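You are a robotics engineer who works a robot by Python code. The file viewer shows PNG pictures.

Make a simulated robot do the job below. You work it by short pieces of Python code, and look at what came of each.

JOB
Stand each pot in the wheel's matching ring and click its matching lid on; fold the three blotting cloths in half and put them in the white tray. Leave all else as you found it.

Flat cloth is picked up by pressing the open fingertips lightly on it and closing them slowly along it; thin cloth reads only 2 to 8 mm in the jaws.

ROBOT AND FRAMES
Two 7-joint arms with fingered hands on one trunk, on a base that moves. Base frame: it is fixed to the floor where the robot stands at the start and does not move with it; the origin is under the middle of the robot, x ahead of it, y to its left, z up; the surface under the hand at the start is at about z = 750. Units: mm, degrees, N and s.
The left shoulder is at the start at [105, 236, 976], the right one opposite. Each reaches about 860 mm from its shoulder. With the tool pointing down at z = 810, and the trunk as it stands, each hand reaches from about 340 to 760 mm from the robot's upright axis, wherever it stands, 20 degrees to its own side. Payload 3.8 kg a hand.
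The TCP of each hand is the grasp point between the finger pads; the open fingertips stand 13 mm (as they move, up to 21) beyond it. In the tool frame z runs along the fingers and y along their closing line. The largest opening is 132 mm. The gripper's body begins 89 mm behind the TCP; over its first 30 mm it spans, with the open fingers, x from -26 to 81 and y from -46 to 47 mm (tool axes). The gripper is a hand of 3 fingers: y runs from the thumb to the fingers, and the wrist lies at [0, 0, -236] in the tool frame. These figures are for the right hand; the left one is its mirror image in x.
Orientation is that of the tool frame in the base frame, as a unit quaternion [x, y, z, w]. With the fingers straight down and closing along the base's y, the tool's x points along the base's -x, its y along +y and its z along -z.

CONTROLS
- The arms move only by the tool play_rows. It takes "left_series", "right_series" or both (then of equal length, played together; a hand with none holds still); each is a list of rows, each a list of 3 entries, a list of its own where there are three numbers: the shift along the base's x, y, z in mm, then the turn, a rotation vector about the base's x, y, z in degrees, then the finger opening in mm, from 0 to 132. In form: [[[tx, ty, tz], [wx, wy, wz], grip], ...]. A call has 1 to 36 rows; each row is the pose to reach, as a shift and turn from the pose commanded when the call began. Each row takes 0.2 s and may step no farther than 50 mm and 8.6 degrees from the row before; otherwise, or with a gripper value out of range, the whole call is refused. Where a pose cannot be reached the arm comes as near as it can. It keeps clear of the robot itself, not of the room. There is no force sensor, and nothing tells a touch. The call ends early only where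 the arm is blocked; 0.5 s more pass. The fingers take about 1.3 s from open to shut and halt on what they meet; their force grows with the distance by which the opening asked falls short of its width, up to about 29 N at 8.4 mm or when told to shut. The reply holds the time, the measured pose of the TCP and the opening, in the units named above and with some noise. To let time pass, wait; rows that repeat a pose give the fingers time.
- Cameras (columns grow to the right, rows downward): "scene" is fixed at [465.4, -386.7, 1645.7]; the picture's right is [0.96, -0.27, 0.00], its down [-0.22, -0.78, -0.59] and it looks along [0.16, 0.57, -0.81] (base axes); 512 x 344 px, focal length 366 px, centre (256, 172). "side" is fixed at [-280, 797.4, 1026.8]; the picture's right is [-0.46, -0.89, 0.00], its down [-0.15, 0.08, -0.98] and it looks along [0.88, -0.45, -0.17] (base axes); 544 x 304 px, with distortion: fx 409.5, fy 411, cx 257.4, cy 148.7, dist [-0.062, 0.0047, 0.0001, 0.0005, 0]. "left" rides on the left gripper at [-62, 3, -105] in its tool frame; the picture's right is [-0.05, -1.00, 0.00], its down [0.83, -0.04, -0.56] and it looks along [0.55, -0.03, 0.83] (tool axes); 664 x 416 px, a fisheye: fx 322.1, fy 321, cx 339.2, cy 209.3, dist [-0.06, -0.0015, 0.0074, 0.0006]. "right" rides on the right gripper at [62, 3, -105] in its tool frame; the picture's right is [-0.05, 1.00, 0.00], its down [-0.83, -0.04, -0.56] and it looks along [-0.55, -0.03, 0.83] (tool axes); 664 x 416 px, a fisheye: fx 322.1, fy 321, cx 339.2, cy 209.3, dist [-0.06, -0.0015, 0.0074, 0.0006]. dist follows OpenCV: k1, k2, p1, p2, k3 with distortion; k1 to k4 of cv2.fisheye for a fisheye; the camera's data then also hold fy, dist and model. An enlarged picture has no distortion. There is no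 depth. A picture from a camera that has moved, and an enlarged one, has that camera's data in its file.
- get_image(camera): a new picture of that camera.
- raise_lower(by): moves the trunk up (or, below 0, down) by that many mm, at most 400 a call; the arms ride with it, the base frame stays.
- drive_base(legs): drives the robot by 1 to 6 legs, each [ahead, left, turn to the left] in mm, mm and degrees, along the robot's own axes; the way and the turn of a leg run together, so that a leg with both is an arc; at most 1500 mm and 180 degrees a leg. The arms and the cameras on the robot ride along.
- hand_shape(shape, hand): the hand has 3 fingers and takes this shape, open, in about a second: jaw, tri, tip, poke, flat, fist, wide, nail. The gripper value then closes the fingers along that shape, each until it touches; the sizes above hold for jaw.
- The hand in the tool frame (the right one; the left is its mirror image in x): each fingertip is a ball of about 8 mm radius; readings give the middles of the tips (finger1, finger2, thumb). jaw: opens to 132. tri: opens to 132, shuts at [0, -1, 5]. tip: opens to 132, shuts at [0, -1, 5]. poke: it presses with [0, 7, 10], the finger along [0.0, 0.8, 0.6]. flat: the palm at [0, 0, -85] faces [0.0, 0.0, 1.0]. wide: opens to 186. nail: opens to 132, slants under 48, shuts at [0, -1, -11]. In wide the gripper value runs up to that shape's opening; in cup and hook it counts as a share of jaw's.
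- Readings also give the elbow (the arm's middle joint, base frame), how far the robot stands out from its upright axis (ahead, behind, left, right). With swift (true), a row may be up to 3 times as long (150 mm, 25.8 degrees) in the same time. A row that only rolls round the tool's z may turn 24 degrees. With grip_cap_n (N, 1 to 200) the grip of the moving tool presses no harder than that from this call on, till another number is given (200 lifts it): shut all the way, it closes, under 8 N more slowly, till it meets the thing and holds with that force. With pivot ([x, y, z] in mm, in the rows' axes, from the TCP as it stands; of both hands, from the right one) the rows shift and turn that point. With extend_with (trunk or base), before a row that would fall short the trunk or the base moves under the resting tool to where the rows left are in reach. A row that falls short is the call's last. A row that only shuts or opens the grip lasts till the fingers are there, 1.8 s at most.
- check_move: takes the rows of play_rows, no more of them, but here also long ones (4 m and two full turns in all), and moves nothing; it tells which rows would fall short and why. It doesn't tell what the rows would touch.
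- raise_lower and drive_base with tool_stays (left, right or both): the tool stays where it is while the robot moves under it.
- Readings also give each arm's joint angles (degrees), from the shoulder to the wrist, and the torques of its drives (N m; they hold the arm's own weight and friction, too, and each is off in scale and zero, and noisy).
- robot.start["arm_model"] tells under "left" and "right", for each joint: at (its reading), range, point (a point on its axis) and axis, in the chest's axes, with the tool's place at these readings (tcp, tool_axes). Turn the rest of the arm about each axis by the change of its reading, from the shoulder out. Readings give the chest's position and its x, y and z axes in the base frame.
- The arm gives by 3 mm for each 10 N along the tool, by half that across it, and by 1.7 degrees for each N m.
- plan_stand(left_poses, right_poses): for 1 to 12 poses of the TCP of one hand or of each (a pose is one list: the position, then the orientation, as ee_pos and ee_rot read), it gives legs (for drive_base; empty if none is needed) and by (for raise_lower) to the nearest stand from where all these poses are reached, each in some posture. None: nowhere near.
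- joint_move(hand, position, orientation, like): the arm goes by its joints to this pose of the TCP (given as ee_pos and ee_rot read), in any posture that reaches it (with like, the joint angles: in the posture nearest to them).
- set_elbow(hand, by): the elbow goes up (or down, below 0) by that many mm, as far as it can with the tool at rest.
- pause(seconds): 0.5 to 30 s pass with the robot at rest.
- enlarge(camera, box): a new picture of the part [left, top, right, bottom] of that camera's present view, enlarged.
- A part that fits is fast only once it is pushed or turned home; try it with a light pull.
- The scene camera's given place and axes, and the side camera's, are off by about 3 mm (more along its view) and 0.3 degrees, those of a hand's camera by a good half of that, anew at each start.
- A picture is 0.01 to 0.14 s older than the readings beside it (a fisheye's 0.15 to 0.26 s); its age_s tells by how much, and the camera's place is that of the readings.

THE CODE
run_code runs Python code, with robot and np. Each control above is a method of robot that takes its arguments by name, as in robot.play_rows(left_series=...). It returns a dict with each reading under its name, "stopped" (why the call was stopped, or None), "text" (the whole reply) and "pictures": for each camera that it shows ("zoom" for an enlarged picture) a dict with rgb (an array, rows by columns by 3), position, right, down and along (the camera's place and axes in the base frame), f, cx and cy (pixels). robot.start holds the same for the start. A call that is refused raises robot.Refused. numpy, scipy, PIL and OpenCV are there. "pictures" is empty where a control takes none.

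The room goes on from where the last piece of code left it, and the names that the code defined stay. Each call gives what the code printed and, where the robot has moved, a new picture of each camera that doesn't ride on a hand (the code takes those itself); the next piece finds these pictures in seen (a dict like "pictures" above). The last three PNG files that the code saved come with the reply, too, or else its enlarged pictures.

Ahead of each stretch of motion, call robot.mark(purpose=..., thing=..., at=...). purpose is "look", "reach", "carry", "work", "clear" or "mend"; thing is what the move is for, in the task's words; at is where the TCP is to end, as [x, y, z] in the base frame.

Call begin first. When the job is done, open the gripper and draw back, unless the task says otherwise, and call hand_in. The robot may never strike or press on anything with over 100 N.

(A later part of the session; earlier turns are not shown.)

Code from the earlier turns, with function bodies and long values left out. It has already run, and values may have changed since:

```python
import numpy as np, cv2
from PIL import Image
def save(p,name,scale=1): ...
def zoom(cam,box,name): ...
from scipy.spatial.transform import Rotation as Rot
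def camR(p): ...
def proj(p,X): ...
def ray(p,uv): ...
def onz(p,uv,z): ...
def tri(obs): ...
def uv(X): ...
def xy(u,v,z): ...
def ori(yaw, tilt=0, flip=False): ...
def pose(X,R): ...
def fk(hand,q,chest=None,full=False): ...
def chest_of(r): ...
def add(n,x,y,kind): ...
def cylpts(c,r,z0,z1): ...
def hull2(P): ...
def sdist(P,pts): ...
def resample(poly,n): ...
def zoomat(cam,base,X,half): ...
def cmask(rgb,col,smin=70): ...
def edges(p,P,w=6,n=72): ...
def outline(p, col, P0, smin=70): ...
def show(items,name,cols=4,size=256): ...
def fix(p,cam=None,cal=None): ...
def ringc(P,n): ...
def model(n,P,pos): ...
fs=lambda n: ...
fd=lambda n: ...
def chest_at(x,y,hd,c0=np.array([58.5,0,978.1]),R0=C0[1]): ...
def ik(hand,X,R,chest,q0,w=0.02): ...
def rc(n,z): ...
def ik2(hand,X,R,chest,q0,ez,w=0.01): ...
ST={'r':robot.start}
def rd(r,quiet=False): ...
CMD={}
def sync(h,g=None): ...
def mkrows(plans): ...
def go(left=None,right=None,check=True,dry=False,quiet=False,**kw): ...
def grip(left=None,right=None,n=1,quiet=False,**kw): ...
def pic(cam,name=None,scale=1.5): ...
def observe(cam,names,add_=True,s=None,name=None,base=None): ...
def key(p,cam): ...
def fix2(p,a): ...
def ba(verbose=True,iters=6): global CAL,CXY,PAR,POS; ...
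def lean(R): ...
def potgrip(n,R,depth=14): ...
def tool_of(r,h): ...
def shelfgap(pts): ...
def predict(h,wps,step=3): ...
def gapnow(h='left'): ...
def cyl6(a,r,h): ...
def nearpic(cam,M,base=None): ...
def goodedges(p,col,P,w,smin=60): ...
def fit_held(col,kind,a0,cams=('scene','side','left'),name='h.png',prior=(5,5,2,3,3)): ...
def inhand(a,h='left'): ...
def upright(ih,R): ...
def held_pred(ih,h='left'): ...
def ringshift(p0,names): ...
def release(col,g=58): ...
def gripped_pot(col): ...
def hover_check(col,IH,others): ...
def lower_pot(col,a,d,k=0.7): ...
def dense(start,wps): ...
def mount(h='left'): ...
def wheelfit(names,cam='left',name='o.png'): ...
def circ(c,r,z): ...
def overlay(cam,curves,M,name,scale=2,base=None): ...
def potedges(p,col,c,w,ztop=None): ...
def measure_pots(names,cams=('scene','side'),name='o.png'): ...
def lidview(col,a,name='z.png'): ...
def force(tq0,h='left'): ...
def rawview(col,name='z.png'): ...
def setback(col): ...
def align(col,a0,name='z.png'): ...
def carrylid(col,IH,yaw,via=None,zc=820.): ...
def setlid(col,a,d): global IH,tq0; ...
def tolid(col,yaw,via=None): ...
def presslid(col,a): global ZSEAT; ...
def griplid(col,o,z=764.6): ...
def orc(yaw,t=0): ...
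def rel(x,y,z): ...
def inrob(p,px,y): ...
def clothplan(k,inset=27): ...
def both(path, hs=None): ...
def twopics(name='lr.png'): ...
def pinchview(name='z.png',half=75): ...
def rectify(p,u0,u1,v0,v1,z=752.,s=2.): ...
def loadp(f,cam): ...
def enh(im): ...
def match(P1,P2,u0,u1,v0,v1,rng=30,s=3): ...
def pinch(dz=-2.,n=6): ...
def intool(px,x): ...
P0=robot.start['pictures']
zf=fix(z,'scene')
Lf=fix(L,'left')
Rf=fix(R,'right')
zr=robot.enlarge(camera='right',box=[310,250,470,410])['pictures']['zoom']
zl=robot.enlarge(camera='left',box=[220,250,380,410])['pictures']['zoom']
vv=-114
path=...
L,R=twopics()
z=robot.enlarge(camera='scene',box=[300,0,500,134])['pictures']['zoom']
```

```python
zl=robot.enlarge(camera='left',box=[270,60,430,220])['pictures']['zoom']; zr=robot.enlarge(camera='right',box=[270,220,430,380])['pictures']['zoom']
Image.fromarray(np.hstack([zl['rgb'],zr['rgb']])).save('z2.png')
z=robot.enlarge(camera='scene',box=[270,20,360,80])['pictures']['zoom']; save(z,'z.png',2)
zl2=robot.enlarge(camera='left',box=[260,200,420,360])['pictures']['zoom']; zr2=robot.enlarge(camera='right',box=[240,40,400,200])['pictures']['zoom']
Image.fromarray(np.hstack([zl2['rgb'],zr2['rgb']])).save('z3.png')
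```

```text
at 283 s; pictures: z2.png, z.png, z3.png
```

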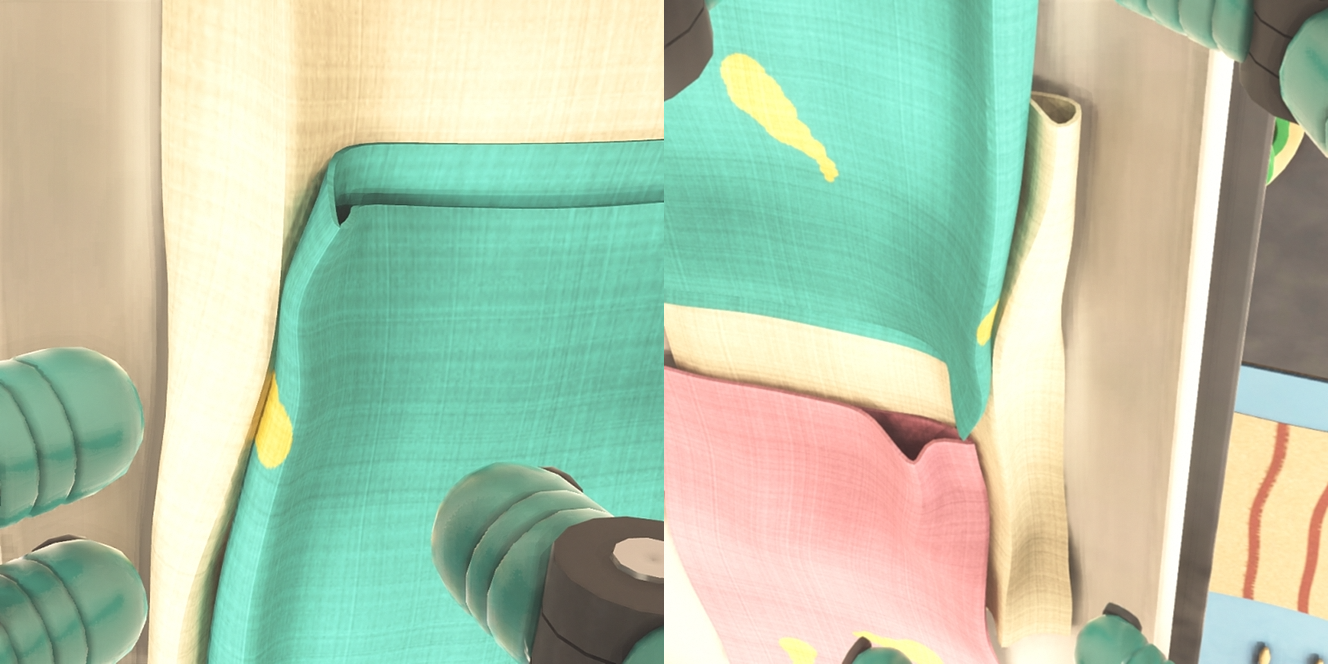

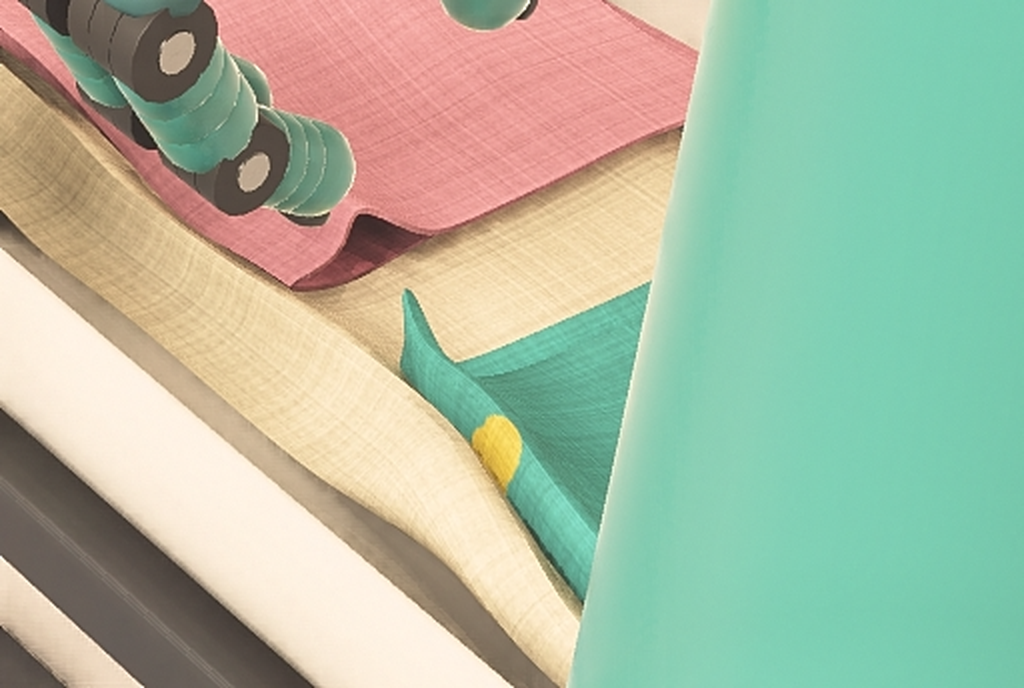

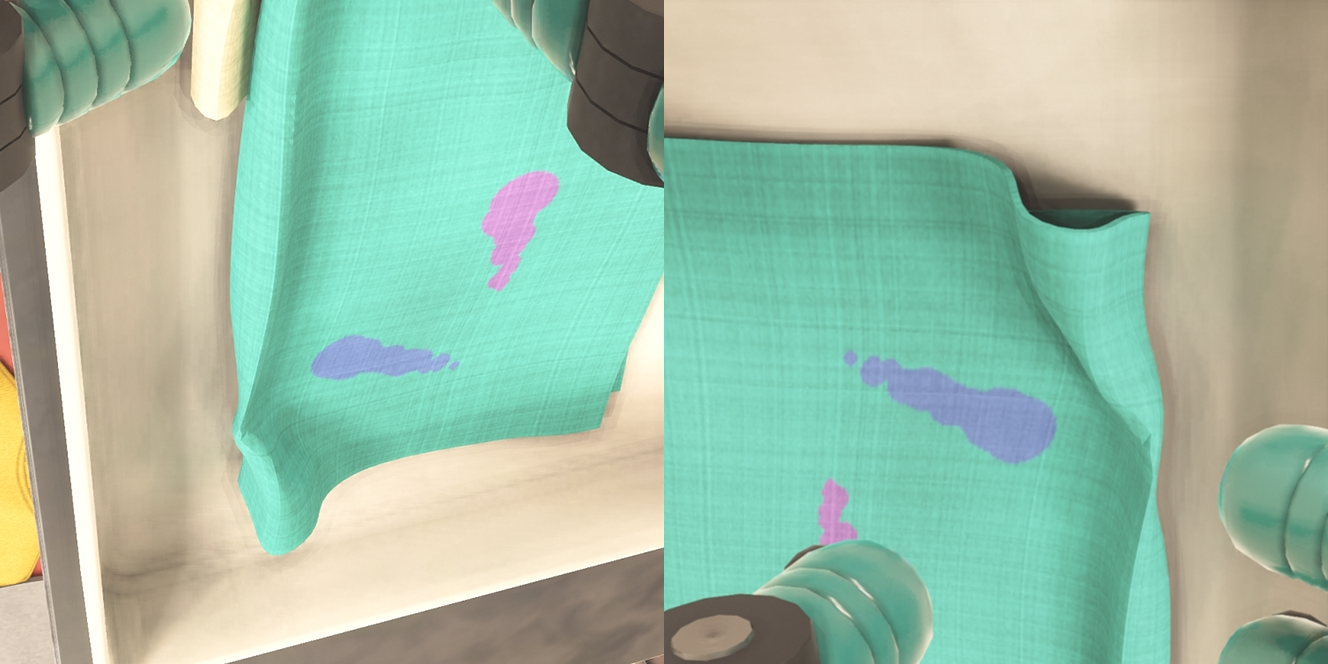

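```python
a=fix(zl,'left'); b=fix(zr,'right'); c=fix(z,'scene'); a2=fix(zl2,'left'); b2=fix(zr2,'right')
X,e=tri([(a,(339,222)),(b,(302,438)),(c,(204,145))]); print('left tip',uv(X),e)
X,e=tri([(a2,(240,435)),(b2,(486,440))]); print('right ridge',uv(X),e)
X,e=tri([(a,(352,206)),(b,(282,360))]); print('left base top layer',uv(X),e)
X,e=tri([(a2,(278,553)),(b2,(420,229))]); print('right hump',uv(X),e)
X,e=tri([(a,(272,468)),(c,(255,243))]); print('yellow blot end',uv(X),e)
X,e=tri([(b,(249,461)),(c,(181,107))]); print('pink hump',uv(X),e)
Lf=fix(L,'left'); Rf=fix(R,'right')
for px in ((477,92),(477,102)): print('L',uv(onz(Lf,px,1150)).round(0))
for px in ((876-664,69),(874-664,84),(1021-664,81)): print('R',uv(onz(Rf,px,1145)).round(0))
```

```text
left tip [ 795.8    0.5 1173.7] [[3.5, 4.8], [-2.9, -0.7], [-4.0, 1.2]]
right ridge [ 779.4 -203.1 1159.1] [[2.3, 0.0], [3.3, -0.1]]
left base top layer [ 806.1   -2.1 1152.7] [[5.6, 0.4], [3.3, -0.3]]
right hump [ 787.1 -240.7 1170.1] [[0.2, 0.0], [0.3, -0.0]]
yellow blot end [ 789.   -45.2 1161.9] [[-6.5, -3.3], [3.3, -1.7]]
pink hump [ 816.7   37.  1162.6] [[-0.1, 0.1], [-0.0, 0.1]]
L [[ 909.   10. 1150.]]
L [[ 911.    1. 1150.]]
R [[ 900. -254. 1145.]]
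R [[ 904. -241. 1145.]]
R [[ 784. -238. 1145.]]
at 283 s; pictures: none, as the robot has not moved
```

```python
wl=[(xy(808,-15,1200),orc(17.8,18),0,70,10),(xy(811,-15,1170),orc(17.8,16),0,55,4),(xy(791,-15,1172),orc(17.8,11),0,35,4),(xy(786,-15,1195),orc(17.8,12),0,50,8),(xy(755,-15,1245),orc(17.8,16),20,100,0)]
wr=[(xy(799,-226,1197),orc(17.8,15),0,70,10),(xy(802,-227,1164),orc(17.8,12),0,55,4),(xy(785,-227,1163),orc(17.8,6),0,35,4),(xy(785,-227,1190),orc(17.8,11),0,50,8),(xy(755,-222,1245),orc(17.8,16),20,100,0)]
go(left=wl,right=wr,dry=True)
rows,end=mkrows(dict(left=wl,right=wr))
for h in ('left','right'):
    for row in rows[h+'_series']:
        P=CMD[h][0]+row[0]; Rr=Rot.from_rotvec(np.radians(row[1]))*CMD[h][1]; g=row[2]
        k=uv(P+Rr.apply([0,24.6+(g-6)*0.45,-13.3])); k2=uv(P+Rr.apply([0,38.2+(g-6)*0.3,-43]))
        print(h,uv(P).round(0),g,'rim gap',round(np.hypot(k[0]-743,k[2]-1173)-10,1),round(np.hypot(k2[0]-743,k2[2]-1173)-12,1))
```

```text
20 rows: every row is in reach
left fingertips at the last pose, as now bent (base frame): [[701.0, 221.0, 1232.0], [708.0, 198.0, 1232.0], [749.0, 224.0, 1247.0]]
right fingertips at the last pose, as now bent (base frame): [[771.0, 2.0, 1234.0], [764.0, 25.0, 1234.0], [812.0, 28.0, 1249.0]]
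left [ 771.  -15. 1239.] 27.5 rim gap 58.8 85.5
left [ 780.  -15. 1229.] 21.0 rim gap 49.9 74.4
left [ 789.  -15. 1220.] 14.4 rim gap 43.4 64.3
left [ 797.  -15. 1211.] 7.9 rim gap 40.3 55.3
left [ 805.  -15. 1202.] 2.1 rim gap 40.1 47.8
left [ 809.  -15. 1191.] 0.0 rim gap 37.7 39.7
left [ 810.  -15. 1181.] 0.0 rim gap 34.6 31.6
left [ 810.  -15. 1172.] 0.0 rim gap 33.0 24.3
left [ 806.  -15. 1170.] 0.0 rim gap 29.0 22.3
left [ 802.  -15. 1171.] 0.0 rim gap 24.9 21.8
left [ 797.  -15. 1171.] 0.0 rim gap 20.9 21.8
left [ 793.  -15. 1172.] 0.0 rim gap 17.0 22.2
left [ 790.  -15. 1179.] 0.0 rim gap 16.8 29.0
left [ 788.  -15. 1188.] 0.0 rim gap 21.0 37.5
left [ 783.  -15. 1199.] 1.9 rim gap 27.7 48.7
left [ 774.  -15. 1214.] 7.6 rim gap 38.1 63.5
left [ 765.  -15. 1229.] 13.8 rim gap 52.7 80.2
left [ 758.  -15. 1241.] 18.2 rim gap 64.5 92.6
left [ 756.  -15. 1244.] 19.6 rim gap 68.2 96.4
left [ 755.  -15. 1245.] 20.0 rim gap 69.2 97.5
right [ 771. -215. 1237.] 26.8 rim gap 57.7 84.6
right [ 778. -218. 1226.] 19.4 rim gap 47.4 72.4
right [ 786. -221. 1215.] 12.1 rim gap 39.3 61.0
right [ 794. -224. 1204.] 4.7 rim gap 34.7 50.7
right [ 799. -226. 1193.] 0.4 rim gap 31.3 41.0
right [ 800. -226. 1182.] 0.0 rim gap 26.9 31.6
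right [ 801. -227. 1171.] 0.0 rim gap 24.6 22.6
right [ 800. -227. 1164.] 0.0 rim gap 23.1 17.0
right [ 797. -227. 1164.] 0.0 rim gap 19.9 16.5
right [ 793. -227. 1164.] 0.0 rim gap 16.7 16.4
right [ 790. -227. 1163.] 0.0 rim gap 13.5 16.4
right [ 787. -227. 1163.] 0.0 rim gap 10.4 16.8
right [ 785. -227. 1171.] 0.0 rim gap 10.3 23.8
right [ 785. -227. 1180.] 0.0 rim gap 14.8 31.8
right [ 784. -227. 1192.] 1.0 rim gap 21.8 42.0
right [ 775. -225. 1208.] 6.4 rim gap 32.4 57.6
right [ 766. -224. 1225.] 12.7 rim gap 48.4 75.7
right [ 758. -223. 1239.] 17.9 rim gap 63.2 91.3
right [ 756. -222. 1244.] 19.6 rim gap 68.0 96.2
right [ 755. -222. 1245.] 20.0 rim gap 69.2 97.5
at 283 s; pictures: scene, side
```

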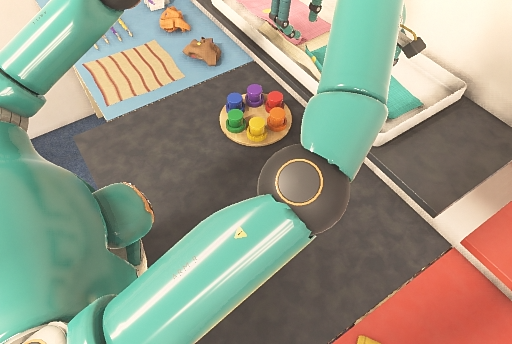

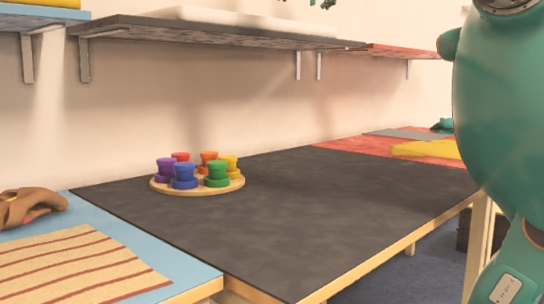

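```python
wl=[(xy(816,-15,1200),orc(17.8,20),0,75,10),(xy(820,-15,1171),orc(17.8,18),0,55,4),(xy(791,-15,1172),orc(17.8,11),0,40,4),(xy(786,-15,1195),orc(17.8,12),0,50,8),(xy(755,-15,1245),orc(17.8,16),20,100,0)]
wr=[(xy(806,-226,1197),orc(17.8,17),0,70,10),(xy(810,-227,1165),orc(17.8,14),0,55,4),(xy(785,-227,1163),orc(17.8,6),0,38,4),(xy(785,-227,1190),orc(17.8,11),0,50,8),(xy(755,-222,1245),orc(17.8,16),20,100,0)]
robot.mark(purpose='work',thing='fold of the teal blotting cloth',at=[float(a) for a in xy(788,-120,1168)])
r=go(left=wl,right=wr)
L,R=twopics()
z=robot.enlarge(camera='scene',box=[270,20,360,80])['pictures']['zoom']; save(z,'z.png',2)
```

```text
t 288.1 stopped None base [190.1, -73.9, 17.8] chest [175.8, -75.7, 1179.8]
  left [723.8, 215.6, 1243.9] [0.801, -0.583, 0.083, -0.108] w 18.9 q [119.4, 38.2, -68.3, 50.3, -87.9, 102.3, 39.3] elbow uv [ 478.   146.7 1345.4]
  right [787.6, 19.7, 1245.8] [0.8, -0.584, 0.081, -0.113] w 19.2 q [118.6, 34.8, -63.2, 47.9, 87.2, -104.3, -140.7] elbow uv [ 479.1 -382.9 1335.6]
  err left [ 0.4 -0.9 -1.1] [-0.5  0.2  0. ]
  err right [0.9 0.3 0.8] [ 0.1  0.1 -0. ]
at 288 s; pictures: scene, side, lr.png, z.png
```

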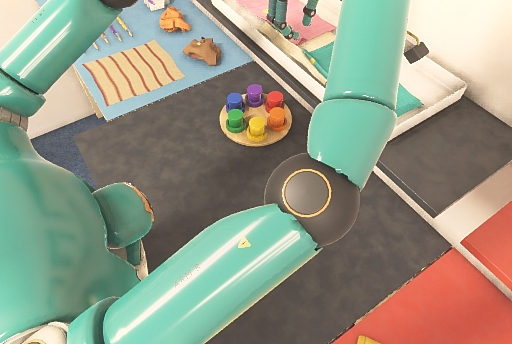

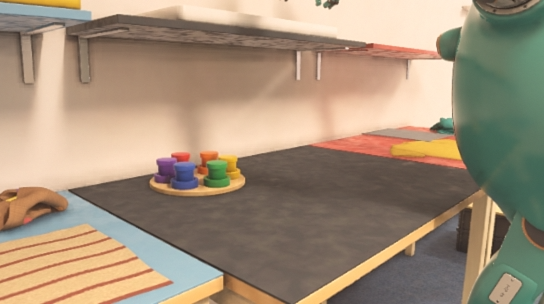

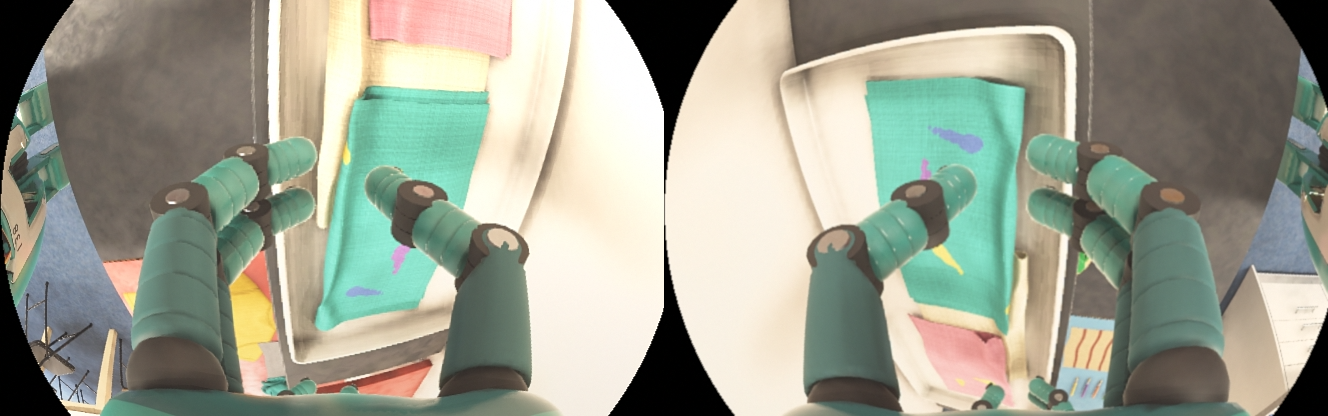

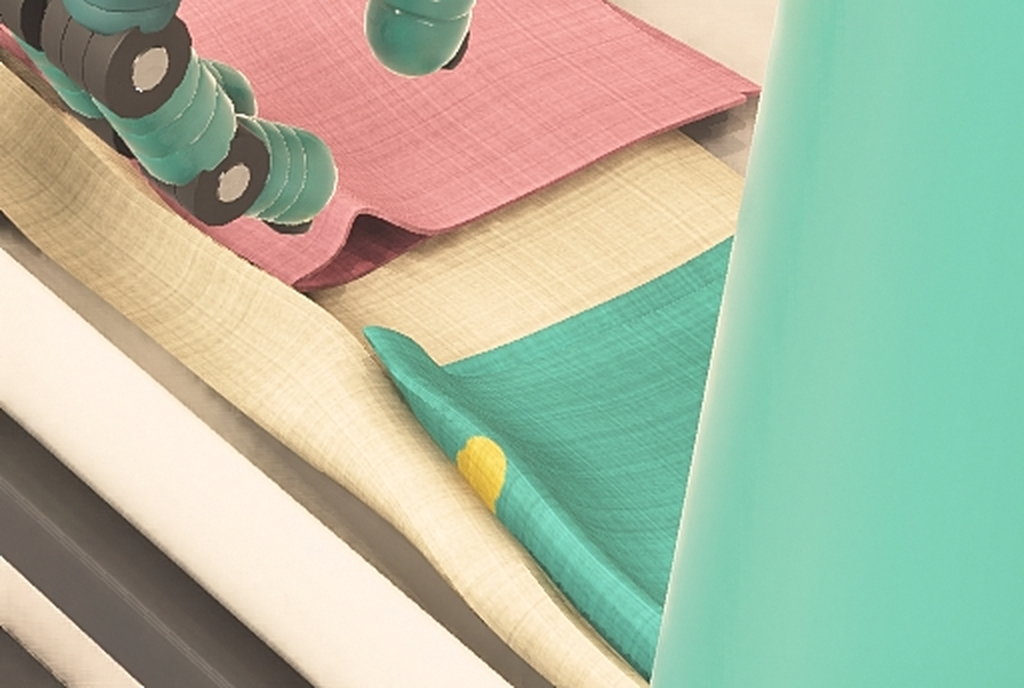

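```python
robot.mark(purpose='clear',thing='blotting cloths in the white tray',at=[float(a) for a in xy(500,-150,1020)])
HS=112
r=go(**both([(600,-128,1230,17.8,12,70,200,70),(500,-150,1020,17.8,4,110,200,0)]))
z=robot.enlarge(camera='scene',box=[195,0,475,188])['pictures']['zoom']; save(z,'z.png',2)
w1=robot.enlarge(camera='scene',box=[205,78,311,149])['pictures']['zoom']; save(w1,'z2.png',2)
w2=robot.enlarge(camera='side',box=[140,135,256,200])['pictures']['zoom']; save(w2,'z3.png',2)
```

```text
t 291.4 stopped None base [190.1, -73.9, 17.8] chest [175.8, -75.8, 1179.9]
  left [489.4, 115.4, 1018.5] [0.809, -0.587, 0.02, -0.026] w 109.3 q [104.5, 56.1, -77.5, 125.4, -80.2, 83.4, 91.7] elbow uv [ 462.2  256.7 1281.4]
  right [557.0, -96.5, 1020.5] [0.806, -0.59, 0.02, -0.027] w 109.0 q [98.8, 64.4, -72.6, 129.0, 99.2, -86.3, -93.8] elbow uv [ 434.8 -559.4 1267.4]
  err left [ 1.7 -1.3 -1.5] [-0.2  0.2  0.3]
  err right [0.8 0.1 0.5] [-0.1  0.1 -0.2]
at 291 s; pictures: scene, side, z.png, z2.png, z3.png
```

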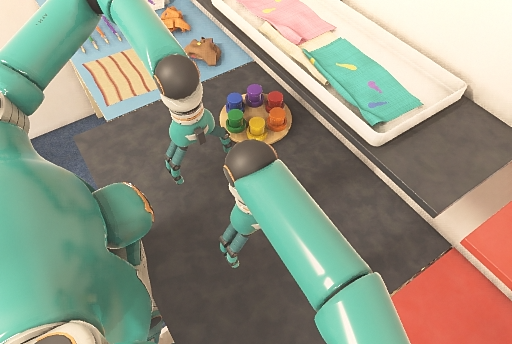

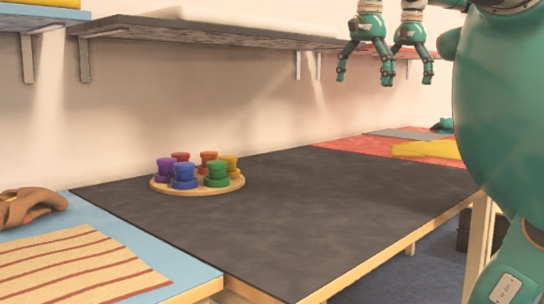

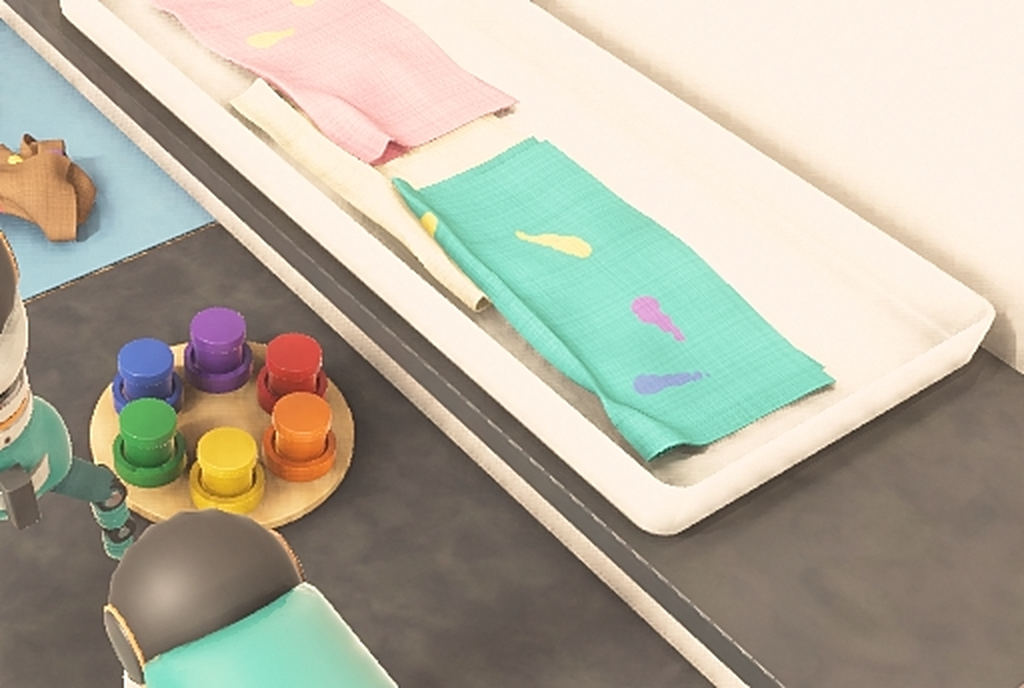

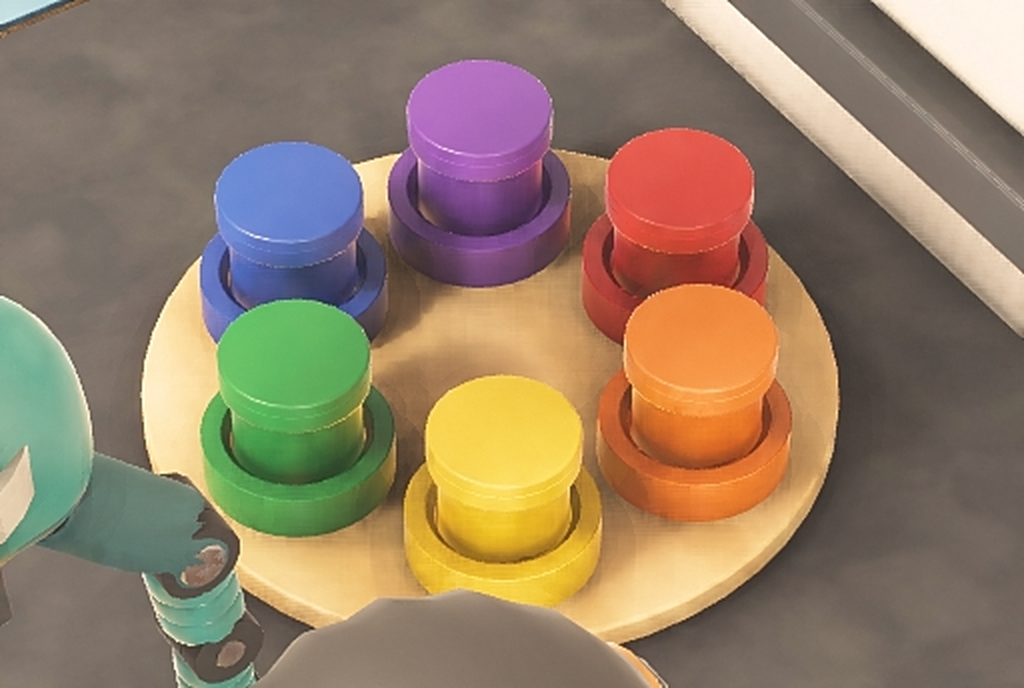

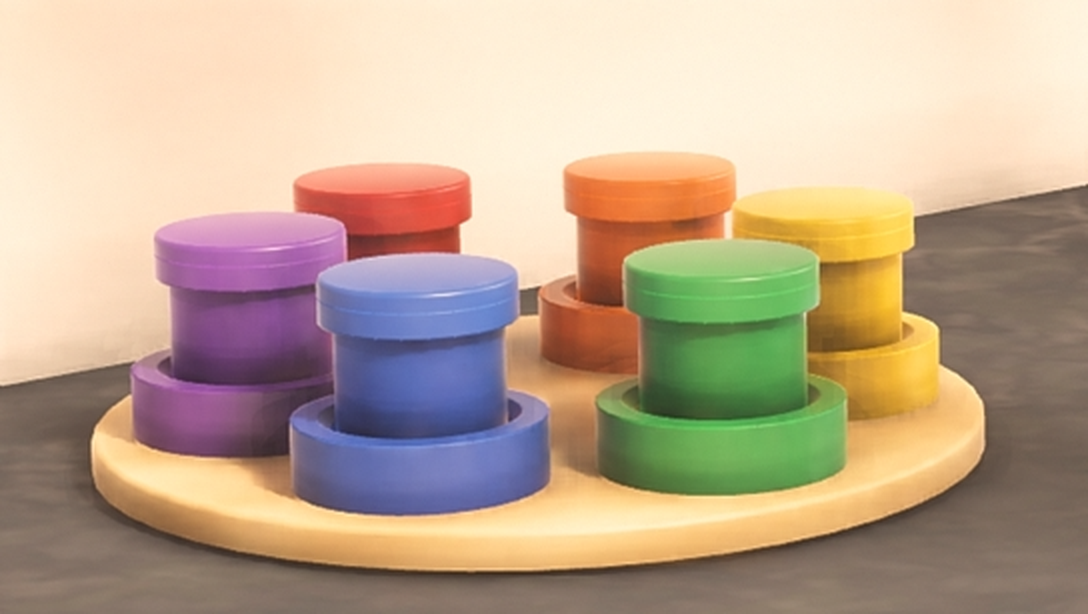

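```python
a=np.asarray(P0['scene']['rgb']).astype(np.uint8); b=np.asarray(pic('scene')['rgb']).astype(np.uint8)
c=np.asarray(P0['side']['rgb']).astype(np.uint8); d=np.asarray(pic('side')['rgb']).astype(np.uint8)
Image.fromarray(np.hstack([a,b])).resize((1536,516),Image.LANCZOS).save('z.png')
Image.fromarray(np.hstack([c,d])).resize((1632,456),Image.LANCZOS).save('z2.png')
```

```text
at 291 s; pictures: z.png, z2.png
```

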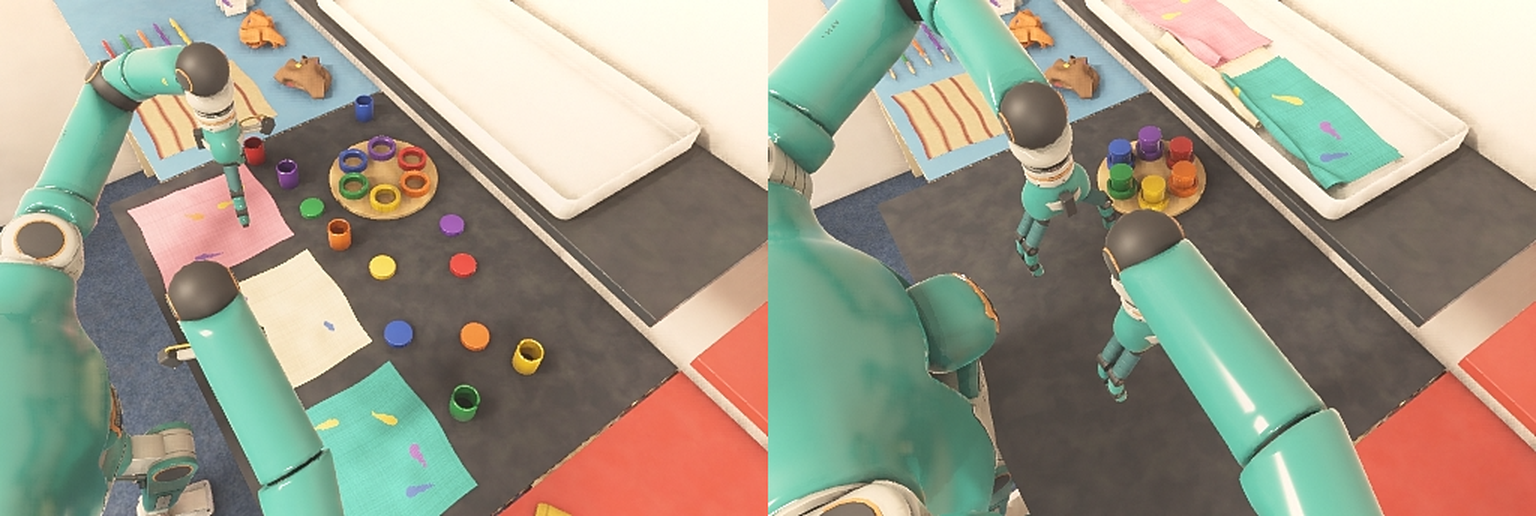

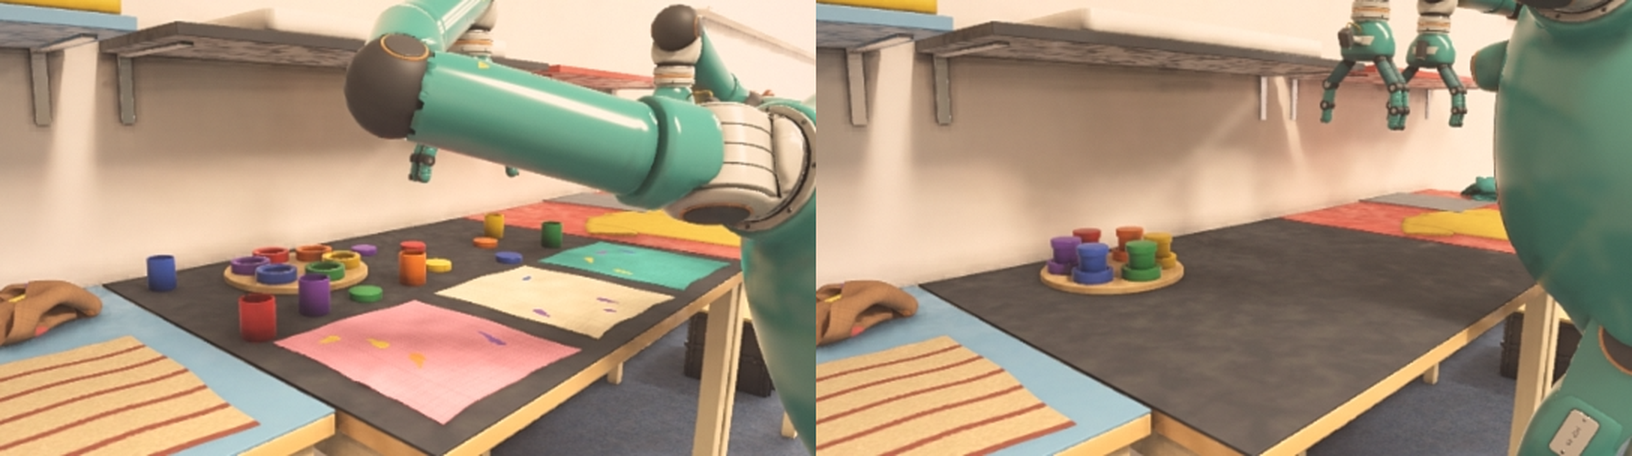

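Request:
hand_in()

```text
Handed in.
```

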